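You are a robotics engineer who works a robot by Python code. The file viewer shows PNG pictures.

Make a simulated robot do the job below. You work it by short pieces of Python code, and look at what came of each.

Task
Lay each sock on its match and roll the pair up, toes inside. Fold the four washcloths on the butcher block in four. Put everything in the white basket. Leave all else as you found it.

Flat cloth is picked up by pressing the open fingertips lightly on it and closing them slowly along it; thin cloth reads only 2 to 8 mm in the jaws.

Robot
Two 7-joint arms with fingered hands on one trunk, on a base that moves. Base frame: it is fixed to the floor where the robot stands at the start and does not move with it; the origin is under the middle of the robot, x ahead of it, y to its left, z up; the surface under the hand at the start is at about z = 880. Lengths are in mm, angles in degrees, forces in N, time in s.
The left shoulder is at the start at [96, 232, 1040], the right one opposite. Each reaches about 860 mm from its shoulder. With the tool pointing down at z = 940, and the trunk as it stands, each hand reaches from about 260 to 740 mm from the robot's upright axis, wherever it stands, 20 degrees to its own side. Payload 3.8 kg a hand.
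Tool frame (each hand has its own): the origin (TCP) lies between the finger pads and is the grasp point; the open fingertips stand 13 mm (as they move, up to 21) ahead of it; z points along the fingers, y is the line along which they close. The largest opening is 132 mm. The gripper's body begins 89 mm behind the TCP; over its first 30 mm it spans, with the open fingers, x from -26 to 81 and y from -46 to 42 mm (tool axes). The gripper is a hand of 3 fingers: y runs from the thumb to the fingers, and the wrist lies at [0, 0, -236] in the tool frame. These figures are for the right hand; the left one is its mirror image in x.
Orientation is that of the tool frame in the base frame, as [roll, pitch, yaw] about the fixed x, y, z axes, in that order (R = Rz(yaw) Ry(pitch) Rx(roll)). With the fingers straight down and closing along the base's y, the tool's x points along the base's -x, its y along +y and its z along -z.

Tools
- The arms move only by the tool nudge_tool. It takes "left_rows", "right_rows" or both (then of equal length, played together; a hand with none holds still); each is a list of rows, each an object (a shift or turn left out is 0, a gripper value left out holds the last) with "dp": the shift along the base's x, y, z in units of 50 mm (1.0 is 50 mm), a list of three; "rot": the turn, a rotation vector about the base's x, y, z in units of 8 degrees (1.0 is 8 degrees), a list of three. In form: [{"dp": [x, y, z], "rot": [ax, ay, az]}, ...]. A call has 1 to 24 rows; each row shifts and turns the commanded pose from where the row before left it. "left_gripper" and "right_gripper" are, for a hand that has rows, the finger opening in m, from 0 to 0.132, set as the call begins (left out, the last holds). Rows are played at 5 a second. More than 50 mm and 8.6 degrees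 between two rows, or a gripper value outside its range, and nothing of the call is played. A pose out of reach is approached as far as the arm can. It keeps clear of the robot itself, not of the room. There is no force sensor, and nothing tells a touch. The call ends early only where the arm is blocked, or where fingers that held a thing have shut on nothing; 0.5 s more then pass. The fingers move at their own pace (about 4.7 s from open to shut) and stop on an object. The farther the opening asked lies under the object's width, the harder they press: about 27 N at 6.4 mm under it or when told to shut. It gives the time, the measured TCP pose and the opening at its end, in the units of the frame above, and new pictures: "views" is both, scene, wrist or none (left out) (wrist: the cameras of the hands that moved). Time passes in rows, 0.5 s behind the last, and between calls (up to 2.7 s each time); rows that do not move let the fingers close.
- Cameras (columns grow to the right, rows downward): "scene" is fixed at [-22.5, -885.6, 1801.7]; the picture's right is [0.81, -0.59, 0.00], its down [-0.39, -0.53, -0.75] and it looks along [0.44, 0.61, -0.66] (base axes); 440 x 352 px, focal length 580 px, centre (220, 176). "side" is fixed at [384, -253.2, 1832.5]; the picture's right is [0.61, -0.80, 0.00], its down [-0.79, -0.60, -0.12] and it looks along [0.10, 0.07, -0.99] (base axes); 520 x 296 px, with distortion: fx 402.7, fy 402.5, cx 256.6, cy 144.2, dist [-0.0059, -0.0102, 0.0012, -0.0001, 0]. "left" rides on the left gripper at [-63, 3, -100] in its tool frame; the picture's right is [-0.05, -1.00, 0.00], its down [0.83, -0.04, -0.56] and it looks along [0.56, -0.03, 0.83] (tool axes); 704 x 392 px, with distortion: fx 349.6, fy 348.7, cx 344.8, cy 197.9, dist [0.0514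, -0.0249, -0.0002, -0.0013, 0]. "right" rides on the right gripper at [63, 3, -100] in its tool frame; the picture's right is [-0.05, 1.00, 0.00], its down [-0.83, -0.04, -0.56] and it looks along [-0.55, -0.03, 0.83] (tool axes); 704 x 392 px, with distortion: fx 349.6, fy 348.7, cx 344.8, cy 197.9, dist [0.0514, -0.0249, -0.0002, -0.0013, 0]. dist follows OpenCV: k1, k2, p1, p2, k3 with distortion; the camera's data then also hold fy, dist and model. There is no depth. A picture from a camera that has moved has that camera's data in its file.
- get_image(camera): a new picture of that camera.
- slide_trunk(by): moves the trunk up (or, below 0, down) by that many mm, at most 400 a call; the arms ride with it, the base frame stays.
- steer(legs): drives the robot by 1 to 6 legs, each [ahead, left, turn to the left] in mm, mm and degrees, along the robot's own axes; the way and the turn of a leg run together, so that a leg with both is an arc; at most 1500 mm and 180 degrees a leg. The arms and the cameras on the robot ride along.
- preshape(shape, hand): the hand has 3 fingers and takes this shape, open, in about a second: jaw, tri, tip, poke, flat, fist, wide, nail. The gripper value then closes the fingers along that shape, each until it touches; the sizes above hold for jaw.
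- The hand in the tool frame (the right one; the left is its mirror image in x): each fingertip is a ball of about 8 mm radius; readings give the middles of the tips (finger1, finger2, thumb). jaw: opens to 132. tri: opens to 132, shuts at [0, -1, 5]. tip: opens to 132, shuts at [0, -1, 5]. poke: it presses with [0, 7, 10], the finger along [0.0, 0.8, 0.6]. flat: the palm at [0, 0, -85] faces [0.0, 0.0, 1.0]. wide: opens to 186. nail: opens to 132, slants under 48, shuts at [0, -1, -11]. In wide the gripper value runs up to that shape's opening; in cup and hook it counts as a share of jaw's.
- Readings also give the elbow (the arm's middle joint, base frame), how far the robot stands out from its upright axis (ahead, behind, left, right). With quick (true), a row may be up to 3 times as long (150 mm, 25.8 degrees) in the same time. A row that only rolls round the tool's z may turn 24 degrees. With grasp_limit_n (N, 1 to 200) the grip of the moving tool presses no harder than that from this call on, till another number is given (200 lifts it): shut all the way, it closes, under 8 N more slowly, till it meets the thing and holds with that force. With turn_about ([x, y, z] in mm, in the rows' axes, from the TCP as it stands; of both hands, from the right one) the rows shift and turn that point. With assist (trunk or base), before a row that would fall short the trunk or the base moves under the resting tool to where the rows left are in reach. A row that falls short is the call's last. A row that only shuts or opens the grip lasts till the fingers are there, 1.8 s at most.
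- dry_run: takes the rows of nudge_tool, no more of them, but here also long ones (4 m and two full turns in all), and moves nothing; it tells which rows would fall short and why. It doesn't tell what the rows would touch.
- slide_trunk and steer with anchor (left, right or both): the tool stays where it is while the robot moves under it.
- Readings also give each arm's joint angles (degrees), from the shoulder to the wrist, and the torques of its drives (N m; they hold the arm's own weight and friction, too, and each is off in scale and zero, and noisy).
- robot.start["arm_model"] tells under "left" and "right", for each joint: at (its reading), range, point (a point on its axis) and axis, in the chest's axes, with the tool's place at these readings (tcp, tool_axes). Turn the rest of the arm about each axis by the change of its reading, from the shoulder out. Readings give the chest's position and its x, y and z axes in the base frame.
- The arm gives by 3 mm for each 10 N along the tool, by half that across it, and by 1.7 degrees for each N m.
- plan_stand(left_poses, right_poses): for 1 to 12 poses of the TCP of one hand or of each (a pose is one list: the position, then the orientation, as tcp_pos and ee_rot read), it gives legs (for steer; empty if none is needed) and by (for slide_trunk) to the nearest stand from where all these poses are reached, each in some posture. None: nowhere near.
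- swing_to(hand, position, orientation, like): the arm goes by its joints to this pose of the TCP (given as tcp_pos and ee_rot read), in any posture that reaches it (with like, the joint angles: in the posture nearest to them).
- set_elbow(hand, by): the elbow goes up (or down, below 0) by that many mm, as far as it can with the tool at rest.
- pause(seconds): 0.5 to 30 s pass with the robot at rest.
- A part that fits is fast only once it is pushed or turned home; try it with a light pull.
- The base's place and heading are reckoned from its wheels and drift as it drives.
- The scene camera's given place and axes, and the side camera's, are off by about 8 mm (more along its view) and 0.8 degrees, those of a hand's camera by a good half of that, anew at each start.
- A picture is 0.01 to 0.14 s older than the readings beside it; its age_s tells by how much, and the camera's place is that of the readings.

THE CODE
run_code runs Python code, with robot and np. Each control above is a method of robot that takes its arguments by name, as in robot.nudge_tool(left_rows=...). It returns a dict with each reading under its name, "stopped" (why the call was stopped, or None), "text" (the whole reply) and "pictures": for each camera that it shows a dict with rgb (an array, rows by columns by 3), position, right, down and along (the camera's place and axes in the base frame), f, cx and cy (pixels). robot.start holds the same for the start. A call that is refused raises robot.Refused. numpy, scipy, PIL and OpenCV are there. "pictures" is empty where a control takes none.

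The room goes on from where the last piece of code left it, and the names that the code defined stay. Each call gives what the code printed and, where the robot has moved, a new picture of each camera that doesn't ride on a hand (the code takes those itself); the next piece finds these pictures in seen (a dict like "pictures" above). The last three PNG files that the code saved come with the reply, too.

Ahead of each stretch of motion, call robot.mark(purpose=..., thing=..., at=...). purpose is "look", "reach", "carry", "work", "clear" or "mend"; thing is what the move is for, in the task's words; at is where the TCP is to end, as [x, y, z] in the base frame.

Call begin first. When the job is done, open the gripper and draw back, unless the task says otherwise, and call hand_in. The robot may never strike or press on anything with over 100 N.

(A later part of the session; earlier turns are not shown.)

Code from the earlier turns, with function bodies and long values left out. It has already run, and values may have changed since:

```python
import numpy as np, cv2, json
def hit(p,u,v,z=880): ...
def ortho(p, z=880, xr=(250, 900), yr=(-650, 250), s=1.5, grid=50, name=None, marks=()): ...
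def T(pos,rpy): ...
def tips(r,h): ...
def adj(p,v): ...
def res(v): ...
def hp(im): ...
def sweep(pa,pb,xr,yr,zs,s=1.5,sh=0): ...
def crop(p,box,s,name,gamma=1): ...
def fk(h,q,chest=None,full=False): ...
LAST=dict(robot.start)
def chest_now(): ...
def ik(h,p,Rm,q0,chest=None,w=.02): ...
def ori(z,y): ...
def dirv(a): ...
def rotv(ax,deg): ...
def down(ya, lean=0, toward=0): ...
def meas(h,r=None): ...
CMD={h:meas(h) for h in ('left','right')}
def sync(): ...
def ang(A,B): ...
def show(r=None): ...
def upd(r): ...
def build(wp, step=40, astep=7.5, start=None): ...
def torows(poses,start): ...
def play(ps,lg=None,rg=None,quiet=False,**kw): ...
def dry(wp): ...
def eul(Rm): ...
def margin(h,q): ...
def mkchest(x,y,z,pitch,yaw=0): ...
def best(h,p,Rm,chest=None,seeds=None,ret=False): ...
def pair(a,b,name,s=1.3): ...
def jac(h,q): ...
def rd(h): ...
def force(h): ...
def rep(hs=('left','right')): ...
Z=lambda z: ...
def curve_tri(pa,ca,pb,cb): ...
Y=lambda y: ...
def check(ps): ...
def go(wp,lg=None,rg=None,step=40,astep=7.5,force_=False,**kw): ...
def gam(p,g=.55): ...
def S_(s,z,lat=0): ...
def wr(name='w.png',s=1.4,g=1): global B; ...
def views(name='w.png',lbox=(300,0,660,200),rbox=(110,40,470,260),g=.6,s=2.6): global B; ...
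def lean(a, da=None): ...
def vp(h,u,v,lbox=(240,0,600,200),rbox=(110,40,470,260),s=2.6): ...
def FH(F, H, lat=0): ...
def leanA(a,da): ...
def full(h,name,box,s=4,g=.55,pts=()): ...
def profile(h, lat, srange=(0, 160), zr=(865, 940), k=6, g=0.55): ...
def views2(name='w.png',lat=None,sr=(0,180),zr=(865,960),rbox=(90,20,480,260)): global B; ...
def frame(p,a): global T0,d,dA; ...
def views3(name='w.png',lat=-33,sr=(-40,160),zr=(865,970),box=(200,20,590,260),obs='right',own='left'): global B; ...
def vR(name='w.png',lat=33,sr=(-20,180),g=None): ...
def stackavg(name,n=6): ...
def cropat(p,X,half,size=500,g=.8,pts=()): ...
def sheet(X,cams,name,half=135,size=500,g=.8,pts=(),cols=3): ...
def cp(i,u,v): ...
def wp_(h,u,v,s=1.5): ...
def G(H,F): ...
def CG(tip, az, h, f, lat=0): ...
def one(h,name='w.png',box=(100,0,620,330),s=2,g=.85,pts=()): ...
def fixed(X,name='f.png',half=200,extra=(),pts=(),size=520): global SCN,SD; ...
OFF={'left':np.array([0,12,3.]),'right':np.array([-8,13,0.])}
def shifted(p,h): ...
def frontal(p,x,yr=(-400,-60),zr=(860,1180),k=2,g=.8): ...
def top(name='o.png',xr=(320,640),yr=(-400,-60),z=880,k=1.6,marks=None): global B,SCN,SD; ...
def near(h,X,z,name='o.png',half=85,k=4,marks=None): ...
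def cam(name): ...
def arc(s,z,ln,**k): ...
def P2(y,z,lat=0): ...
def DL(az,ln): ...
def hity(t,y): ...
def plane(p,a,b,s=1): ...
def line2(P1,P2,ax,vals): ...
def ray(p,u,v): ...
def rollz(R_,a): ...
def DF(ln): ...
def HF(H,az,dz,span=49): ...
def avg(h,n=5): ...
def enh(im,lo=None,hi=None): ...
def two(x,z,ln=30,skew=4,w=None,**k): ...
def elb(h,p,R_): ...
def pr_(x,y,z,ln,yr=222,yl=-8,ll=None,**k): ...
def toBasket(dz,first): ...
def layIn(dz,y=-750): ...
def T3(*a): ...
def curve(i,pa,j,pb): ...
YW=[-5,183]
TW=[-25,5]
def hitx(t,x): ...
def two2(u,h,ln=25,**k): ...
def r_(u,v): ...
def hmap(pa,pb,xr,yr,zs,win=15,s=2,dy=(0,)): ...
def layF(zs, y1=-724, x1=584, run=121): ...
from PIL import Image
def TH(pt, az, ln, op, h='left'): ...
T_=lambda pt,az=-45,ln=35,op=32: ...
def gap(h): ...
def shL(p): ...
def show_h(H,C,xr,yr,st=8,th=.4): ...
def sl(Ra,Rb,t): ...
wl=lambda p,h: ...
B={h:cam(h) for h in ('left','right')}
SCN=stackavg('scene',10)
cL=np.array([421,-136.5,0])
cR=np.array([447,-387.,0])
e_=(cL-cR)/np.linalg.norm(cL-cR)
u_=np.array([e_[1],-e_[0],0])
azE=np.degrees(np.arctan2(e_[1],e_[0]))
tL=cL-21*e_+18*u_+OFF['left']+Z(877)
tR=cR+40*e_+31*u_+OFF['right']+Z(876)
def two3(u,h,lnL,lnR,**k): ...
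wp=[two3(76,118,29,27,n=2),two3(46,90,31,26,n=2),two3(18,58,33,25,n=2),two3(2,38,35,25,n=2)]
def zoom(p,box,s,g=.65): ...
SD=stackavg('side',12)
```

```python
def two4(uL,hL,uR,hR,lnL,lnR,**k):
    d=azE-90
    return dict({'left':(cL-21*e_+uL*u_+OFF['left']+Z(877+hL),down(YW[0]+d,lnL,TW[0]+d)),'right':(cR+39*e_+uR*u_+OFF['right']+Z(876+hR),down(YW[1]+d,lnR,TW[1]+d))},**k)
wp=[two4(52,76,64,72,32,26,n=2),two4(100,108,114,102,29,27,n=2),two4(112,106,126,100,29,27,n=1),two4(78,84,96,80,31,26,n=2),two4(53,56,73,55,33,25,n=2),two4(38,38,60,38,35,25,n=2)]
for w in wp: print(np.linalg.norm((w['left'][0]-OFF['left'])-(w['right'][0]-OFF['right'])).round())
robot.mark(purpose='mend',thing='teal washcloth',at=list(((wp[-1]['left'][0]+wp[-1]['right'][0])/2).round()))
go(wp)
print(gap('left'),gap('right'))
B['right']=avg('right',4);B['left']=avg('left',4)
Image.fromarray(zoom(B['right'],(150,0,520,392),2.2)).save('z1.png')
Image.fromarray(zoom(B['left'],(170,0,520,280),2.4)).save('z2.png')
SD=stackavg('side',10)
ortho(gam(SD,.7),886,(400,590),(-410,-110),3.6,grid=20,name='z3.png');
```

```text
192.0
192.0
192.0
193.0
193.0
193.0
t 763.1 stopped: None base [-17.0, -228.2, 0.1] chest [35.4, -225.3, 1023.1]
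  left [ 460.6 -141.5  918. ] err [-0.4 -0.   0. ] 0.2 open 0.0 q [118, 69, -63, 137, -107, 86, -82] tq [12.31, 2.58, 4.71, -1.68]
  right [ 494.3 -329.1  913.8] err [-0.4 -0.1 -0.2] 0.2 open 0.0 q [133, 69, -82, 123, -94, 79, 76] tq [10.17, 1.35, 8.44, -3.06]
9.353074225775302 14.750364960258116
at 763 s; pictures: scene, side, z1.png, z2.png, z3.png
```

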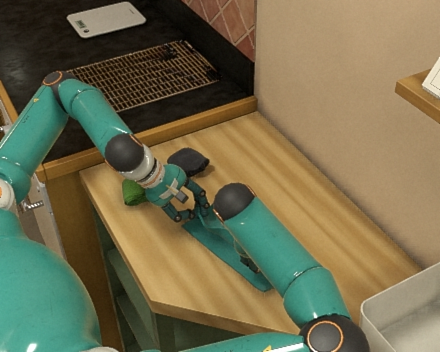

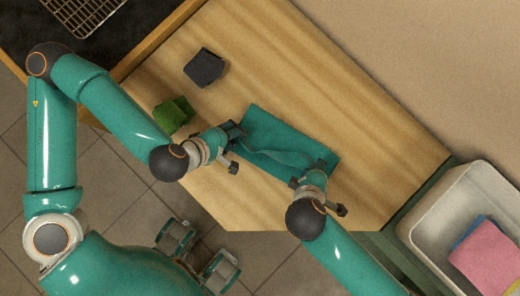

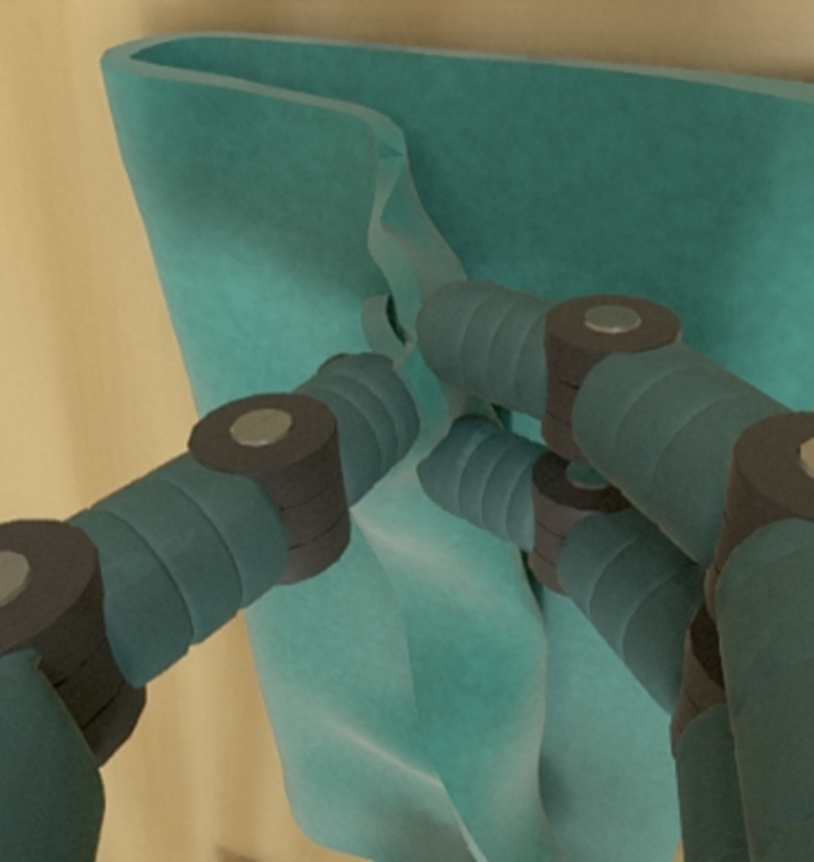

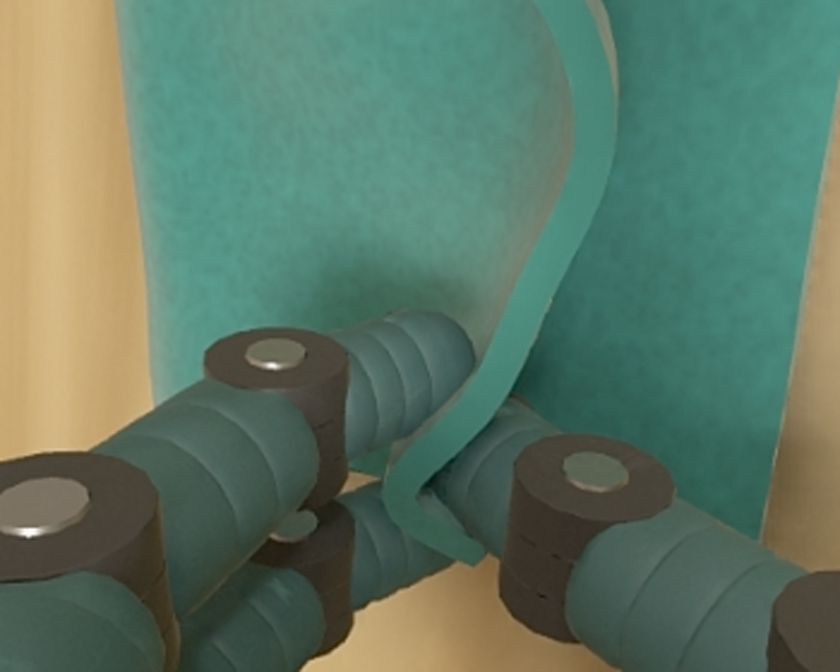

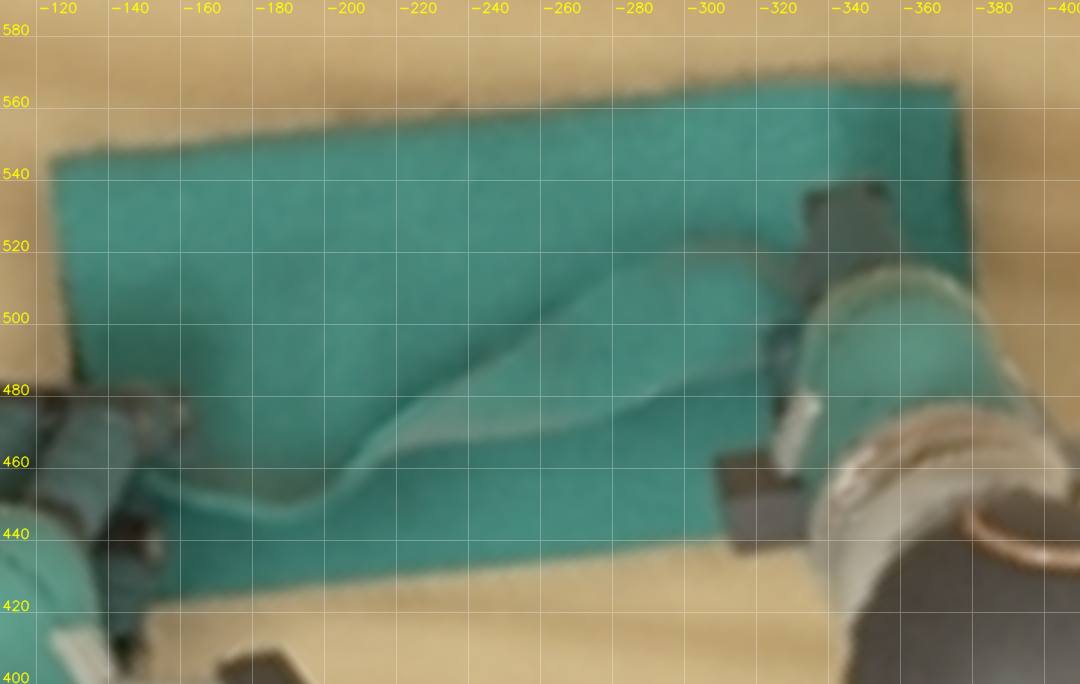

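```python
robot.mark(purpose='clear',thing='teal washcloth',at=[470,-235,908])
go([two4(35,31,57,31,35,25,n=1)],quiet=True)
go([two4(35,31,57,31,35,25,n=1),two4(35,33,57,32,35,25,n=4)],lg=30,rg=34,grasp_limit_n=200)
print(gap('left'),gap('right'))
def look3(z=886):
    global SD
    B['right']=avg('right',4);B['left']=avg('left',4)
    Image.fromarray(zoom(B['right'],(120,0,560,392),2)).save('z1.png')
    Image.fromarray(zoom(B['left'],(140,0,560,300),2)).save('z2.png')
    SD=stackavg('side',10)
    ortho(gam(SD,.7),z,(400,590),(-410,-110),3.6,grid=20,name='z3.png')
look3()
```

```text
t 765.9 stopped: None base [-17.0, -228.2, 0.1] chest [35.3, -225.3, 1023.1]
  left [ 457.3 -142.   912.9] err [-0.7 -0.2 -0.1] 0.2 open 30.6 q [117, 69, -63, 138, -108, 86, -82] tq [11.79, 3.17, 4.74, -1.47]
  right [ 492.1 -329.3  908.2] err [0.4 0.  0.2] 0.2 open 33.7 q [133, 69, -82, 124, -95, 78, 77] tq [10.55, 1.78, 8.58, -3.01]
46.90273802831088 51.502824651607895
at 766 s; pictures: scene, side, z1.png, z2.png, z3.png
```

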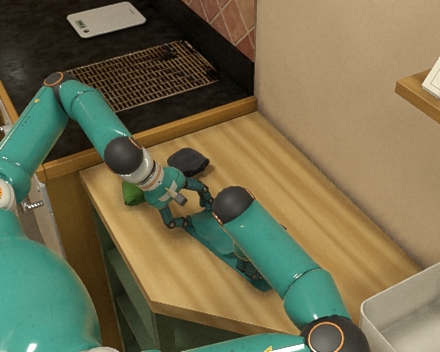

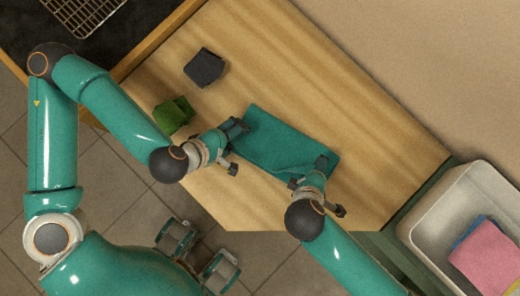

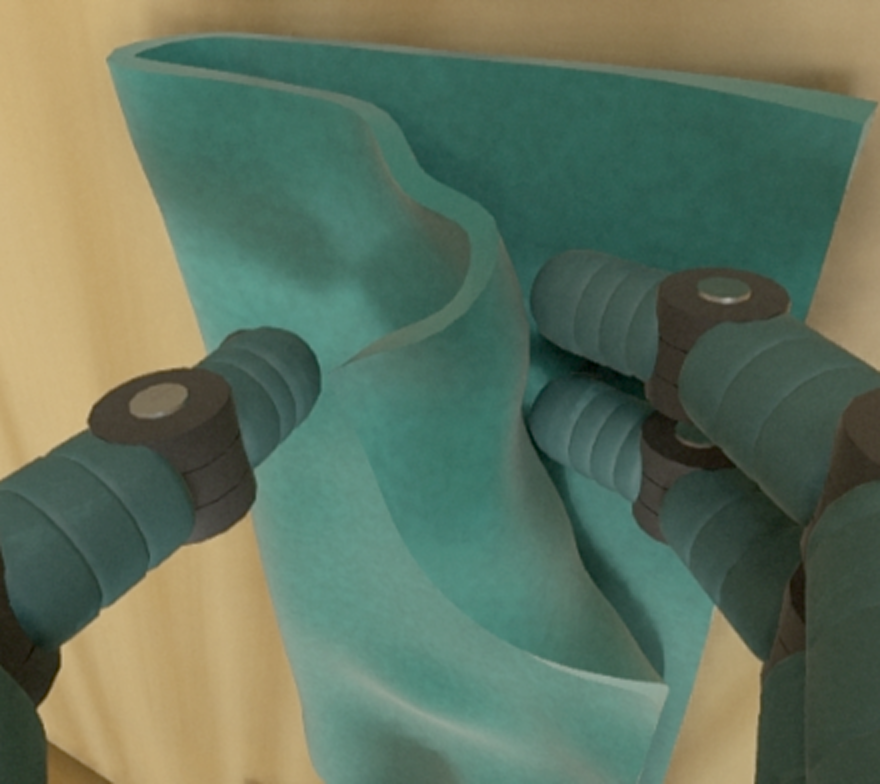

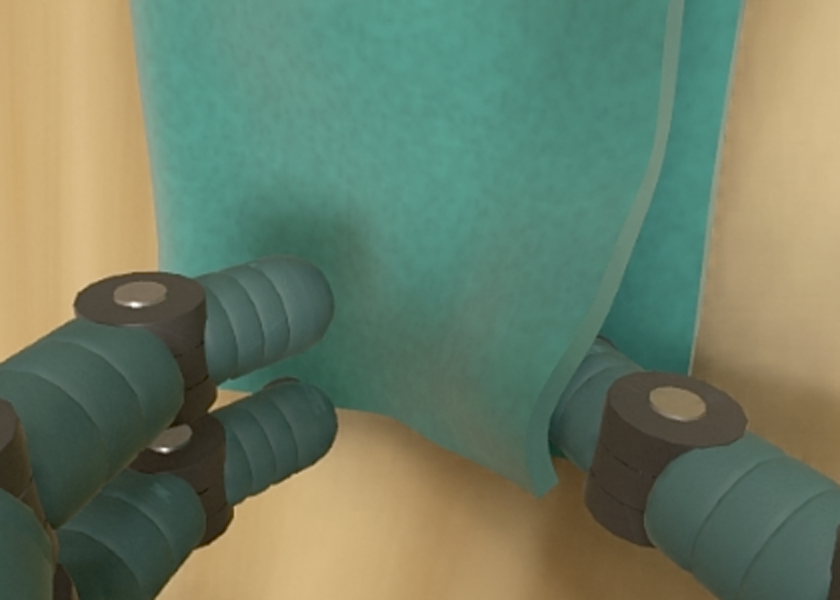

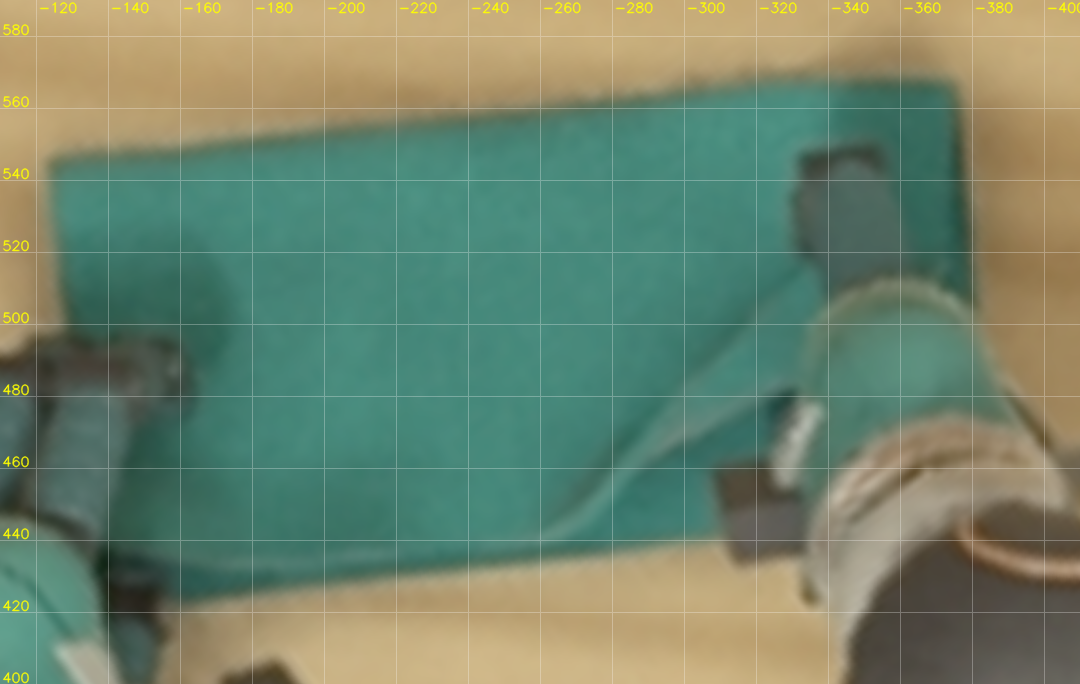

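```python
pr=B['right']
for uv in ((345,365),(480,250),(660,685),(500,640)):
    u,v=uv[0]/2+120,uv[1]/2
    print(uv,[hit(pr,u,v,z).round() for z in (885,895,905,915)])
p,R=meas('right');t=tips(LAST,'right');print(t.round(1))
print(pr['position'])
```

```text
(345, 365) [array([ 522., -306.,  885.]), array([ 516., -314.,  895.]), array([ 509., -323.,  905.]), array([ 503., -331.,  915.])]
(480, 250) [array([ 493., -343.,  885.]), array([ 489., -348.,  895.]), array([ 486., -353.,  905.]), array([ 482., -358.,  915.])]
(660, 685) [array([ 433., -243.,  885.]), array([ 435., -257.,  895.]), array([ 437., -272.,  905.]), array([ 439., -286.,  915.])]
(500, 640) [array([ 473., -232.,  885.]), array([ 472., -247.,  895.]), array([ 470., -262.,  905.]), array([ 468., -278.,  915.])]
[[ 474.  -344.1  892.7]
 [ 469.5 -320.5  893.5]
 [ 517.6 -325.3  915.6]]
[ 453.58007043 -400.20982143  995.24817858]
at 766 s; pictures: none, as the robot has not moved
```

```python
def TR(pt,az,ln,op):
    R=DL(az,ln);t=np.array(pt,float)
    return (t+(op/2+9)*R[:,1]-4*R[:,2],R)
# az 189: fingers toward the robot; positive lean = fingertips toward the robot => fingers higher than the thumb
Lw=lambda u,h,ln=35:two4(u,h,0,0,ln,25)['left']
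wp=[{'right':TR((525,-322,909),189,-12,34),'left':Lw(28,33),'n':2},
    {'right':TR((524,-321,896),189,2,34),'left':Lw(18,35),'n':2},
    {'right':TR((498,-336,895),189,8,34),'left':Lw(8,46),'n':2},
    {'right':TR((470,-354,895.5),189,8,34),'left':Lw(2,80,32),'n':2},
    {'right':TR((448,-368,897),189,6,34),'left':Lw(0,120,30),'n':2},
    {'right':TR((436,-374,915),189,0,34),'left':((420,-90,1030),down(3,30,-12)),'n':2},
    {'right':TR((436,-372,985),189,-10,34),'left':((420,-30,1055),down(6,30,-5)),'n':2}]
for w in wp: elb('right',*w['right'])
print(check(build(wp)))
```

```text
right [ 499. -326.  908.] q [134.  64. -83. 110. -82.  83.  67.] minmargin 32.0 err 0.0 elbow [ 346. -614. 1138.]
right [ 498. -325.  901.] q [137.  58. -90.  96. -68.  87.  56.] minmargin 28.0 err 0.0 elbow [ 358. -583. 1147.]
right [ 473. -340.  903.] q [138.  60. -92.  98. -62.  89.  55.] minmargin 26.0 err 0.0 elbow [ 352. -591. 1153.]
right [ 445. -358.  903.] q [138.  65. -90. 106. -63.  90.  58.] minmargin 25.0 err 0.0 elbow [ 338. -617. 1151.]
right [ 423. -372.  904.] q [136.  70. -88. 113. -64.  89.  62.] minmargin 26.0 err 0.0 elbow [ 324. -640. 1148.]
right [ 410. -378.  919.] q [136.  74. -82. 121. -67.  89.  66.] minmargin 23.0 err 0.0 elbow [ 308. -659. 1149.]
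right [ 410. -376.  984.] q [141.  77. -74. 123. -68.  93.  70.] minmargin 21.0 err 0.0 elbow [ 291. -667. 1167.]
True
at 766 s; pictures: scene, side
```

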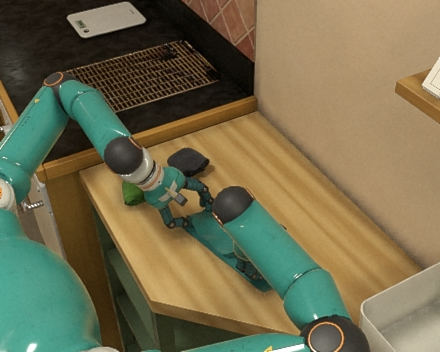

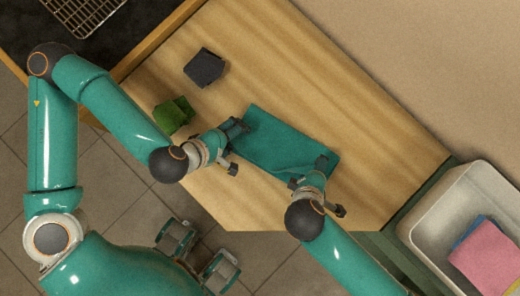

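```python
robot.mark(purpose='work',thing='teal washcloth',at=[423,-372,904])
go(wp[:5])
look3()
```

```text
t 768.4 stopped: None base [-17.0, -228.2, 0.1] chest [35.2, -225.0, 1023.9]
  left [ 422.8 -145.  1000.8] err [-0.4  0.4  0.8] 0.3 open 30.6 q [130, 68, -56, 132, -87, 94, -84] tq [11.08, 1.54, 4.09, -2.4]
  right [ 423.1 -371.9  902.9] err [ 0.2  0.1 -0.8] 0.2 open 33.7 q [131, 70, -81, 113, -66, 92, 63] tq [10.39, 1.35, 8.52, -2.71]
at 768 s; pictures: scene, side, z1.png, z2.png, z3.png
```

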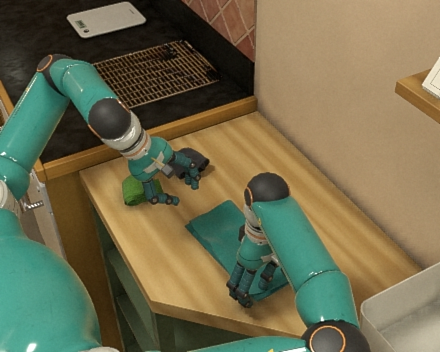

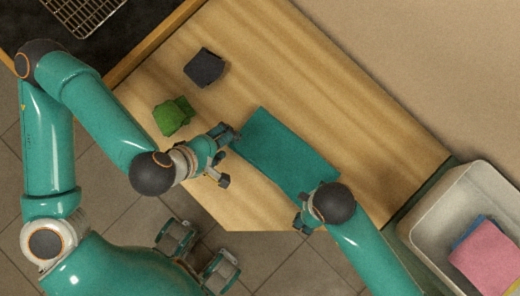

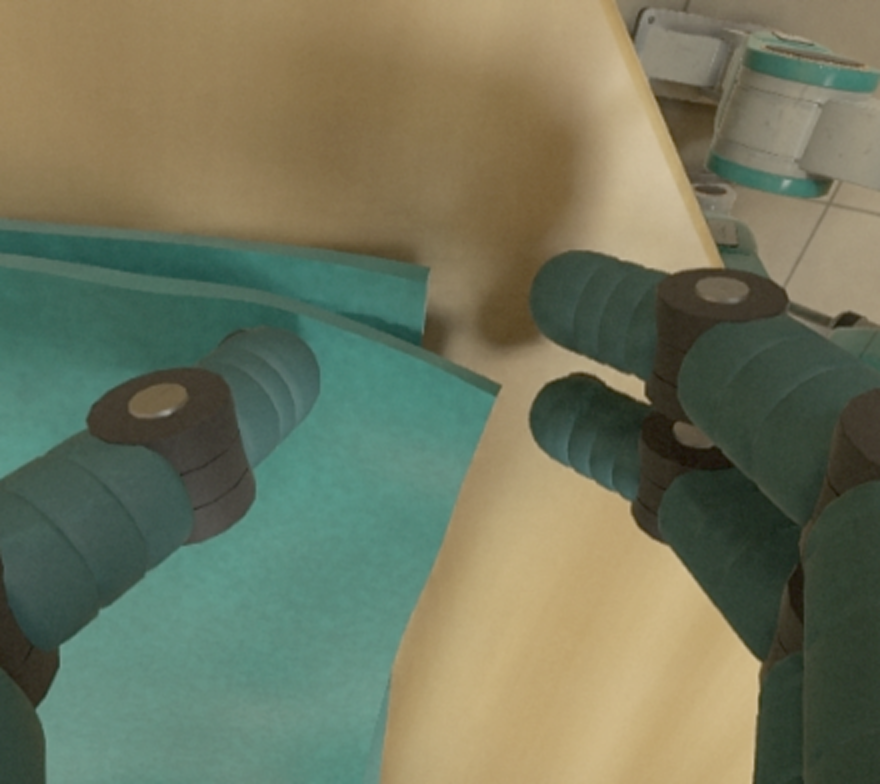

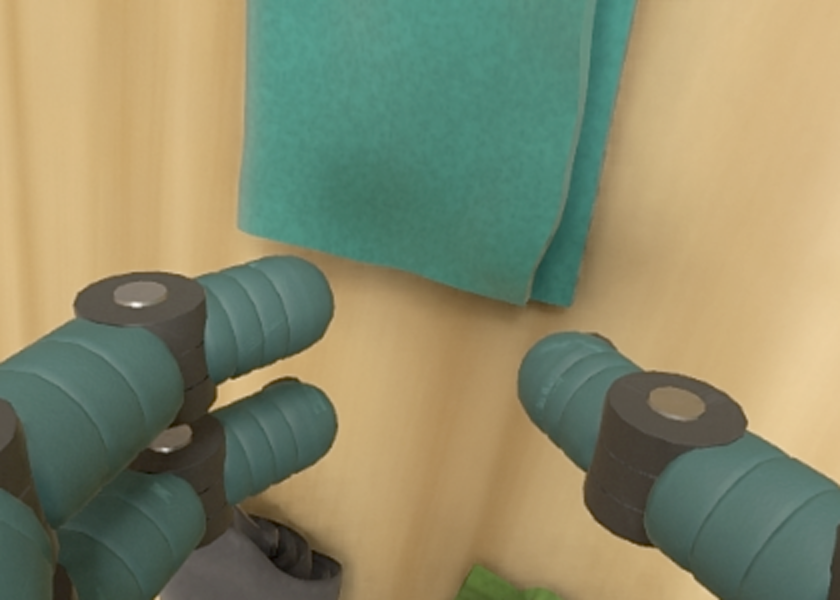

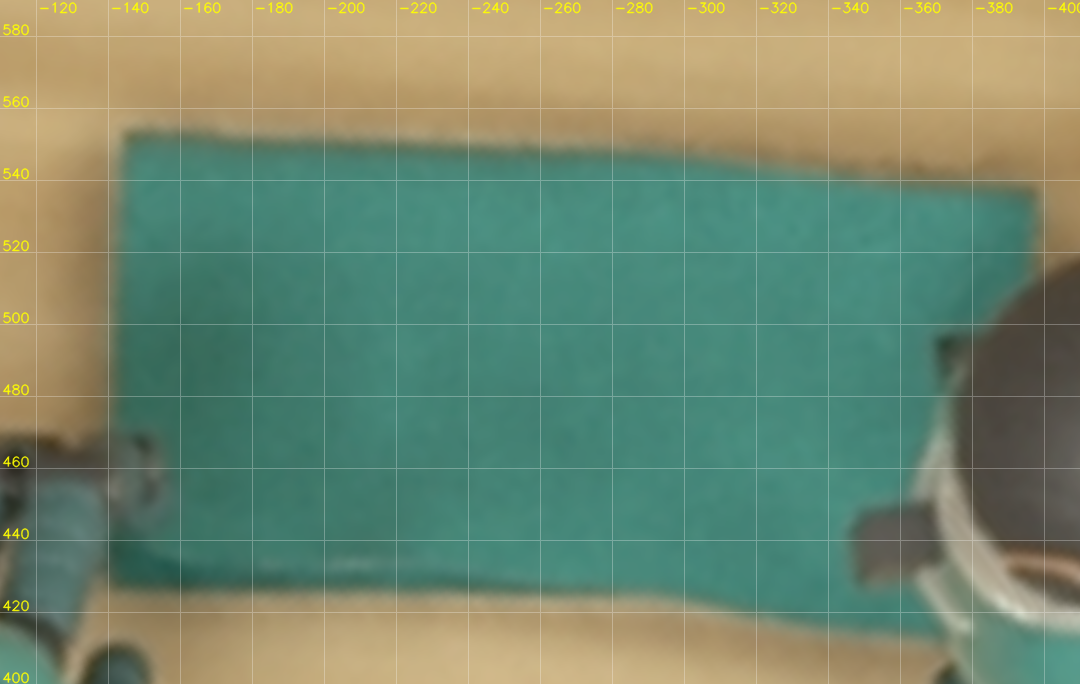

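```python
xr=(380,580);yr=(-430,-110)
Image.fromarray(np.vstack([ortho(gam(p,.7),884,xr,yr,2.6,grid=20) for p in (shifted(B['right'],'right'),shifted(B['left'],'left'))])).save('o2.png')
SCN=stackavg('scene',8)
ortho(gam(SCN,.8),882,xr,yr,2.6,grid=20,name='o1.png');
```

```text
at 768 s; pictures: o2.png, o1.png
```

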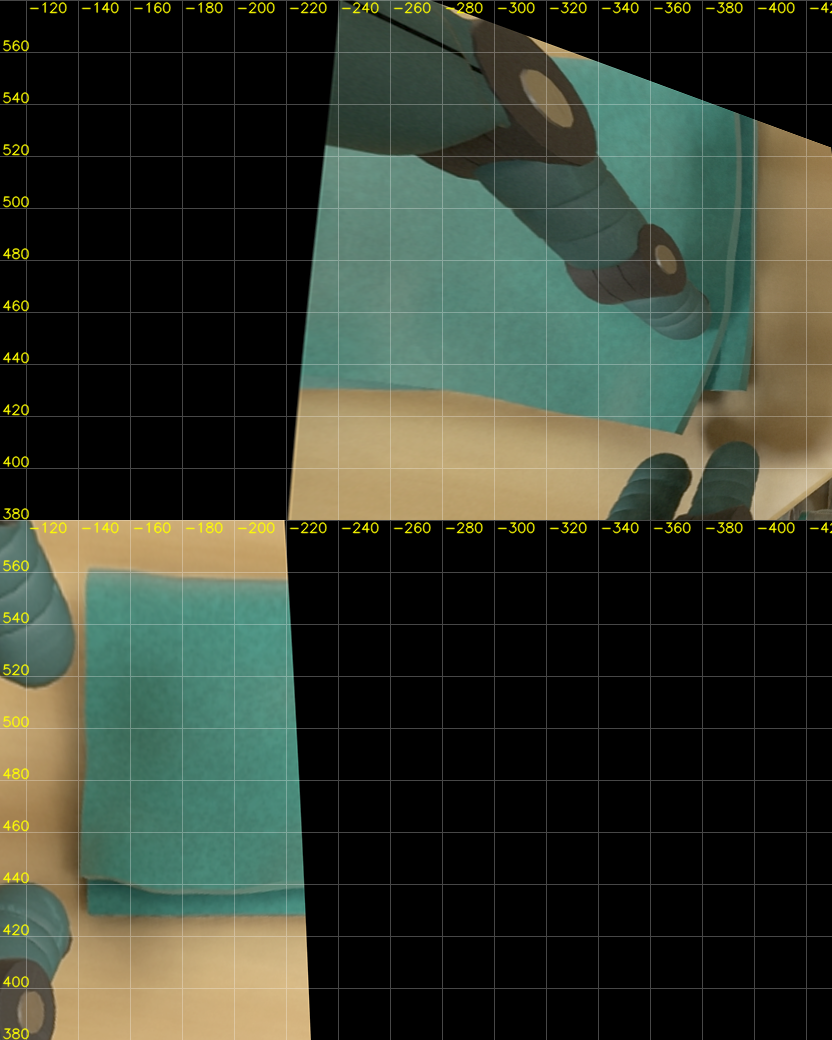

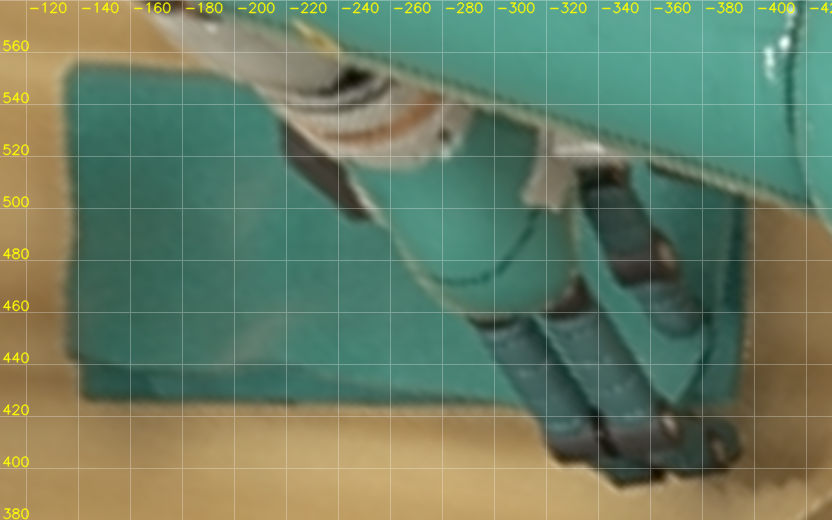

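```python
M=np.array([486,-267.,0])+OFF['right']
(Pg,Rg),op=CG(M,268,(-28,886.5),(28,886.5));print(Pg,op)
wp=[{'right':(CMD['right'][0]+np.array([-4,-2,24]),CMD['right'][1]),'left':((420,-110,1025),down(3,30,-12)),'n':1},
    {'right':((440,-335,962),down(215)),'left':((420,-60,1045),down(5,30,-8)),'n':3},
    {'right':((470,-272,950),down(258)),'left':((420,-30,1055),down(6,30,-5)),'n':4},
    {'right':(Pg+Z(26),Rg),'n':2}]
for w in wp: elb('right',*w['right'])
robot.mark(purpose='reach',thing='teal washcloth',at=list(Pg.round()))
go(wp,rg=op,astep=12,quick=True)
top(xr=(380,580),yr=(-420,-120),z=884,k=1.8)
```

```text
[ 477.9651005  -254.99939083  891.        ] 40.000000000000014
right [ 419. -374.  928.] q [139.  71. -87. 113. -62.  91.  61.] minmargin 24.0 err 0.0 elbow [ 318. -641. 1158.]
right [ 440. -335.  962.] q [142.  65. -84. 108. -64.  92.  38.] minmargin 23.0 err 0.0 elbow [ 330. -612. 1173.]
right [ 470. -272.  950.] q [142.  53. -86.  97. -65.  90.  -4.] minmargin 25.0 err 0.0 elbow [ 360. -550. 1173.]
right [ 478. -255.  917.] q [139.  50. -87.  96. -68.  87. -14.] minmargin 28.0 err 0.0 elbow [ 371. -534. 1157.]
t 771.0 stopped: None base [-17.0, -228.2, 0.1] chest [35.6, -225.2, 1022.8]
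  left [ 419.7  -29.4 1055.1] err [-0.3  0.6  0.1] 0.4 open 30.6 q [132, 86, -50, 130, -77, 101, -96] tq [9.3, 0.37, 3.59, -2.81]
  right [ 478.1 -254.7  916.2] err [ 0.1  0.3 -0.8] 0.6 open 39.1 q [131, 48, -74, 95, -75, 96, -11] tq [12.77, 2.93, 8.93, -1.4]
at 771 s; pictures: scene, side, o.png
```

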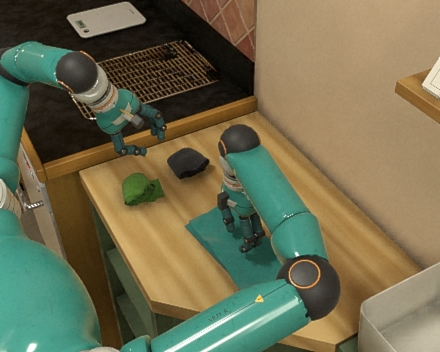

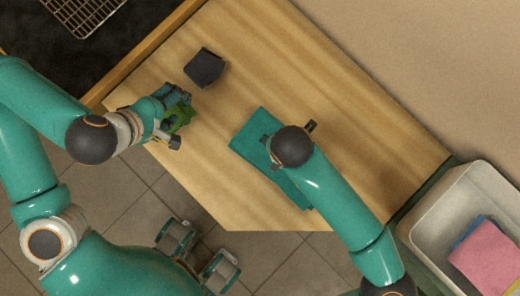

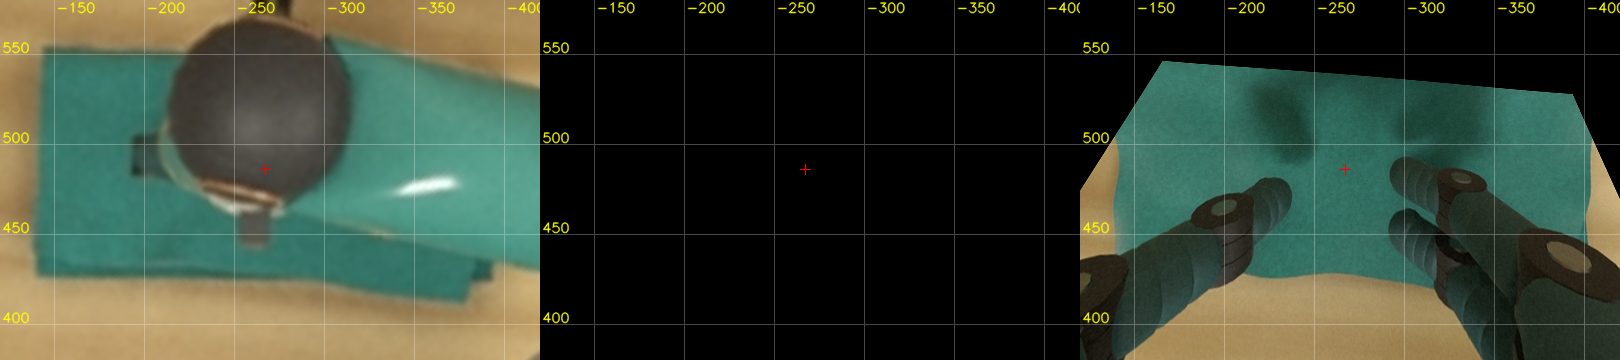

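```python
go([{'right':(Pg+Z(8),Rg),'n':1},{'right':(Pg,Rg),'n':2}],quiet=True)
go([{'right':(Pg,Rg),'n':9}],rg=0,grasp_limit_n=25)
print(gap('right'))
robot.mark(purpose='work',thing='teal washcloth',at=list((Pg+Z(45)).round()))
go([{'right':(Pg+Z(12),Rg),'n':2},{'right':(Pg+Z(45),Rg),'n':2}])
print(gap('right'))
fixed(Pg-OFF['right']+Z(10),half=150,extra=('right',),size=520)
```

```text
t 776.0 stopped: None base [-17.0, -228.2, 0.1] chest [35.2, -225.3, 1022.8]
  left [ 419.1  -29.4 1055.2] err [-0.9  0.6  0.2] 0.4 open 30.6 q [132, 86, -50, 130, -77, 101, -96] tq [9.03, 0.77, 3.6, -2.99]
  right [ 478.1 -254.9  894.5] err [0.1 0.1 3.5] 0.5 open 10.5 q [128, 48, -75, 97, -77, 94, -10] tq [10.33, 1.76, 6.1, -0.71]
20.550718231087583
t 777.2 stopped: None base [-17.0, -228.2, 0.1] chest [35.4, -225.3, 1022.8]
  left [ 419.4  -29.4 1055.2] err [-0.6  0.6  0.2] 0.4 open 30.6 q [132, 86, -50, 130, -77, 101, -96] tq [8.78, 0.82, 3.68, -3.1]
  right [ 478.2 -254.6  936.1] err [0.2 0.4 0.1] 0.5 open 10.2 q [132, 48, -73, 94, -74, 98, -11] tq [13.1, 2.33, 8.98, -2.38]
19.754372687793605
at 777 s; pictures: scene, side, f.png
```

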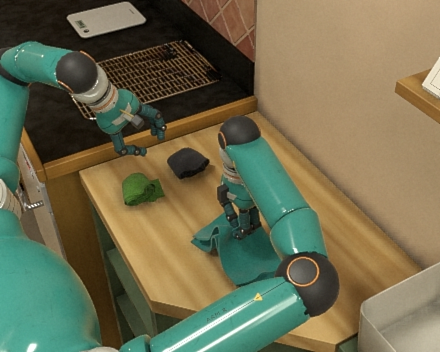

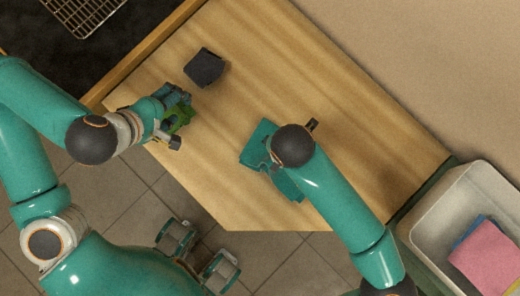

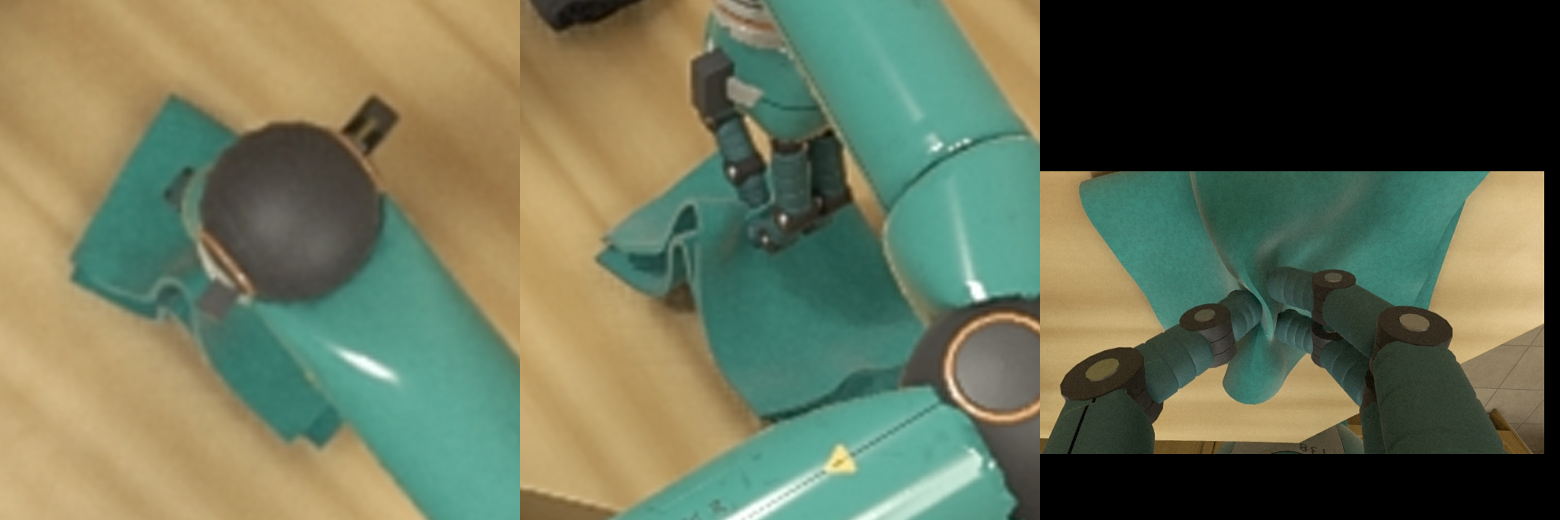

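```python
robot.mark(purpose='work',thing='teal washcloth',at=list((Pg+Z(140)).round()))
go([{'right':(Pg+Z(95),Rg),'n':3},{'right':(Pg+Z(140),Rg),'n':3}])
print(gap('right'),LAST['right_fingertips'])
fixed(Pg-OFF['right']+Z(70),half=150,extra=('right',),size=520)
Image.fromarray(zoom(B['right'],(100,0,600,392),2)).save('z1.png')
```

```text
t 778.9 stopped: None base [-17.0, -228.2, 0.1] chest [35.0, -225.1, 1024.2]
  left [ 419.5  -29.4 1054.9] err [-0.5  0.6 -0.1] 0.4 open 30.6 q [132, 86, -50, 130, -78, 101, -96] tq [9.12, 0.9, 3.69, -3.25]
  right [ 478.1 -254.7 1030.6] err [ 0.1  0.3 -0.4] 0.2 open 9.9 q [143, 47, -74, 83, -66, 105, -16] tq [12.91, 2.79, 8.36, -2.51]
19.751017116056964 [[12.7, 4.9, 2.7], [-11.5, 4.8, 4.3], [1.0, -14.9, 2.9]]
at 781 s; pictures: scene, side, f.png, z1.png
```

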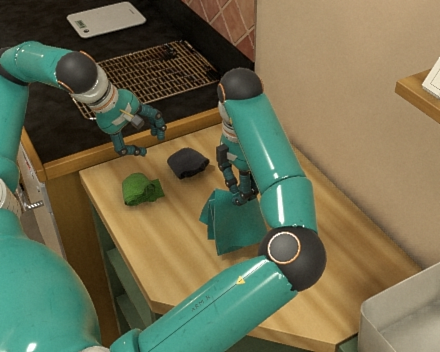

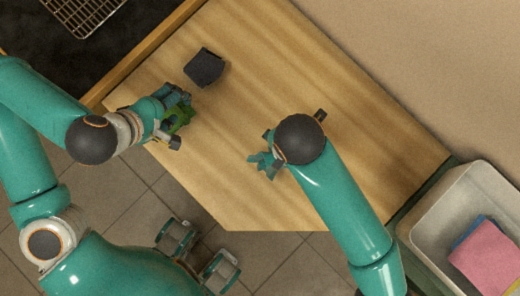

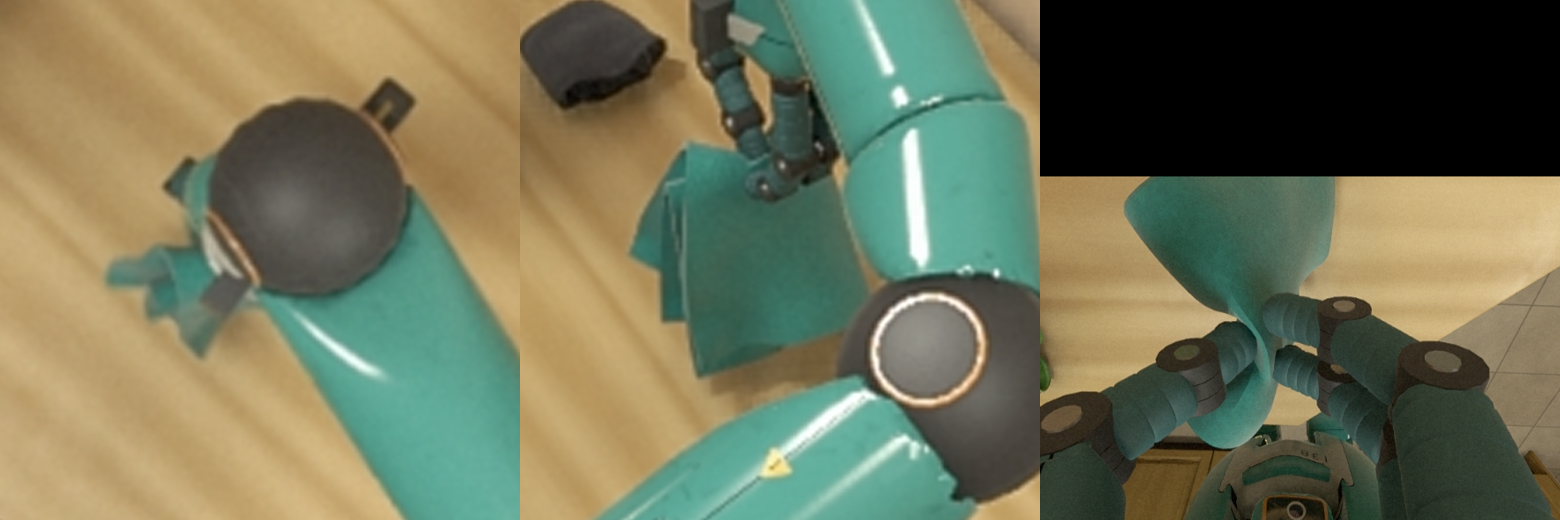

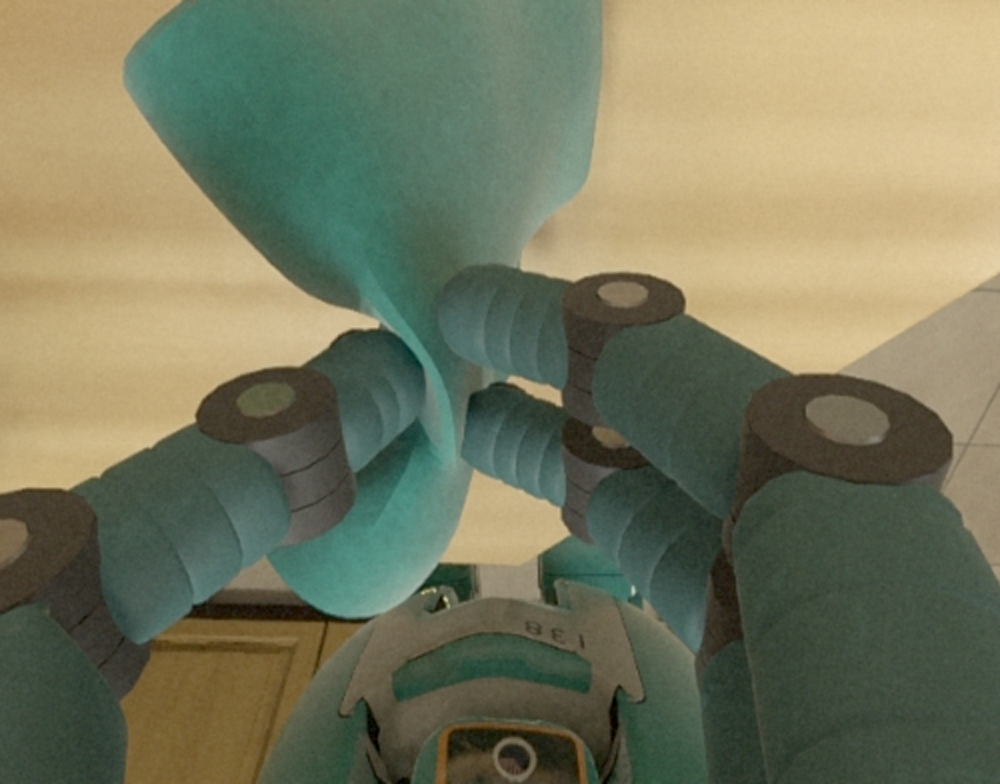

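```python
SD=stackavg('side',10);SCN=stackavg('scene',10)
sheet(np.array([440,-262,950.]),[SD,SCN],'s.png',half=100,size=700,g=.7,cols=2)
```

```text
at 781 s; pictures: s.png
```

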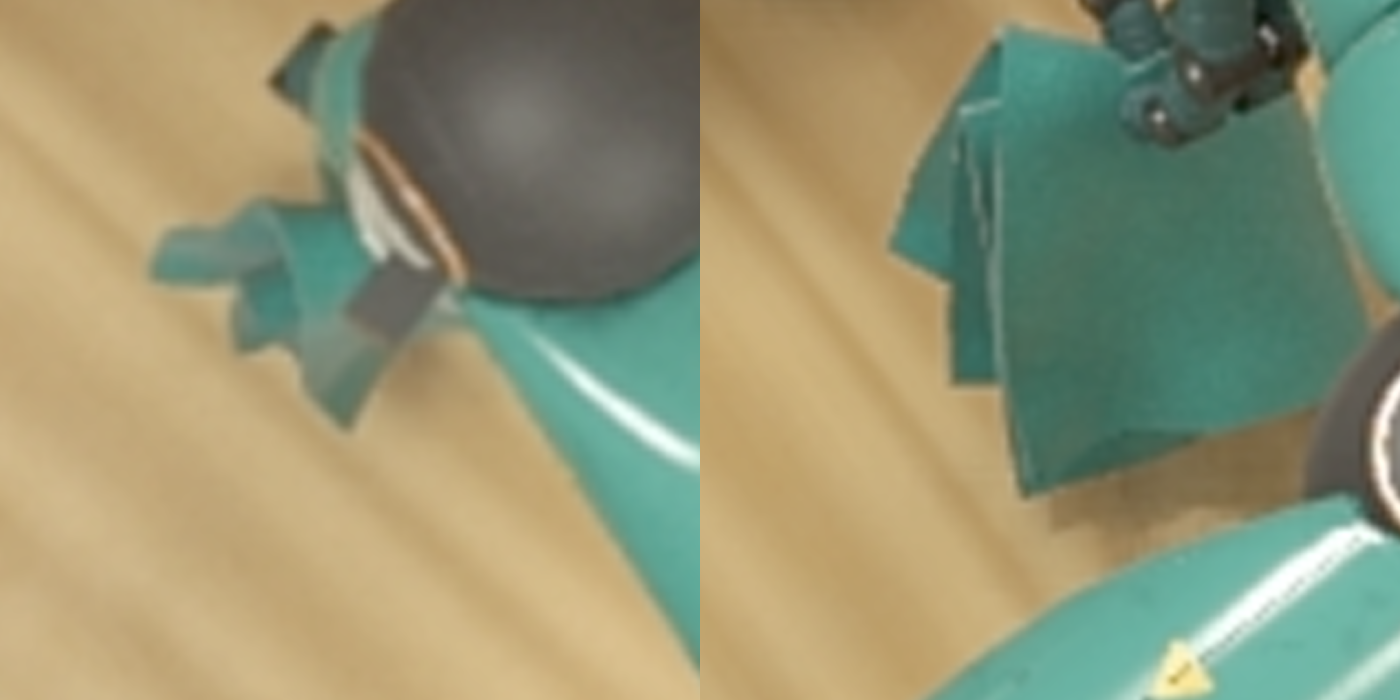

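```python
for a,b in (((152,278),(891,248)),((240,350),(952,383)),((347,431),(1025,497)),((255,205),(1003,28))):
    print(T3((0,*a),(1,*b)))
print(meas('right')[0]-OFF['right'])
```

```text
(array([ 423., -206.,  956.]), array([1.3, 1.3]))
(array([ 422., -237.,  925.]), array([0.4, 0.4]))
(array([ 422., -275.,  912.]), array([1.1, 1.1]))
(array([ 452., -221., 1038.]), array([2.9, 2.9]))
[ 486.1 -267.7 1030.6]
at 781 s; pictures: none, as the robot has not moved
```

```python
x0,y0=Pg[0],Pg[1]
wp=[{'right':((x0,y0-5,1013),DL(-91,-5)),'n':1},{'right':((x0,y0-28,998),DL(-91,-12)),'n':2},{'right':((x0,y0-60,975),DL(-91,-20)),'n':2},{'right':((x0,y0-92,944),DL(-91,-28)),'n':2},{'right':((x0,y0-124,912),DL(-91,-36)),'n':3}]
for w in wp: elb('right',*w['right'])
robot.mark(purpose='work',thing='teal washcloth',at=[round(x0),round(y0-124),912])
go(wp)
print(gap('right'))
top(xr=(380,580),yr=(-440,-220),z=890,k=2.4)
fixed(np.array([486,-335,890.]),half=120,extra=('right',),size=520)
```

```text
right [ 478. -260. 1013.] q [146.  53. -82.  89. -61.  94. -19.] minmargin 21.0 err 0.0 elbow [ 351. -546. 1191.]
right [ 478. -283.  998.] q [139.  61. -77.  96. -62.  89. -20.] minmargin 26.0 err 0.0 elbow [ 345. -593. 1166.]
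right [ 478. -315.  975.] q [130.  71. -72. 103. -62.  82. -24.] minmargin 33.0 err 0.0 elbow [ 326. -646. 1133.]
right [ 478. -347.  944.] q [119.  79. -67. 108. -60.  75. -32.] minmargin 36.0 err 0.0 elbow [ 297. -691. 1100.]
right [ 478. -379.  912.] q [104.  86. -59. 110. -57.  68. -43.] minmargin 34.0 err 0.0 elbow [ 263. -725. 1069.]
t 783.1 stopped: None base [-17.0, -228.3, 0.1] chest [35.0, -225.5, 1023.9]
  left [ 419.5  -30.4 1055.2] err [-0.5 -0.4  0.2] 0.4 open 30.6 q [132, 86, -50, 130, -78, 101, -96] tq [9.41, 0.19, 3.62, -3.29]
  right [ 478.2 -379.4  912.2] err [ 0.2 -0.4  0.2] 0.4 open 9.9 q [107, 87, -63, 110, -56, 67, -43] tq [8.92, 3.64, 9.62, -1.54]
19.500818167781024
at 783 s; pictures: scene, side, o.png, f.png
```

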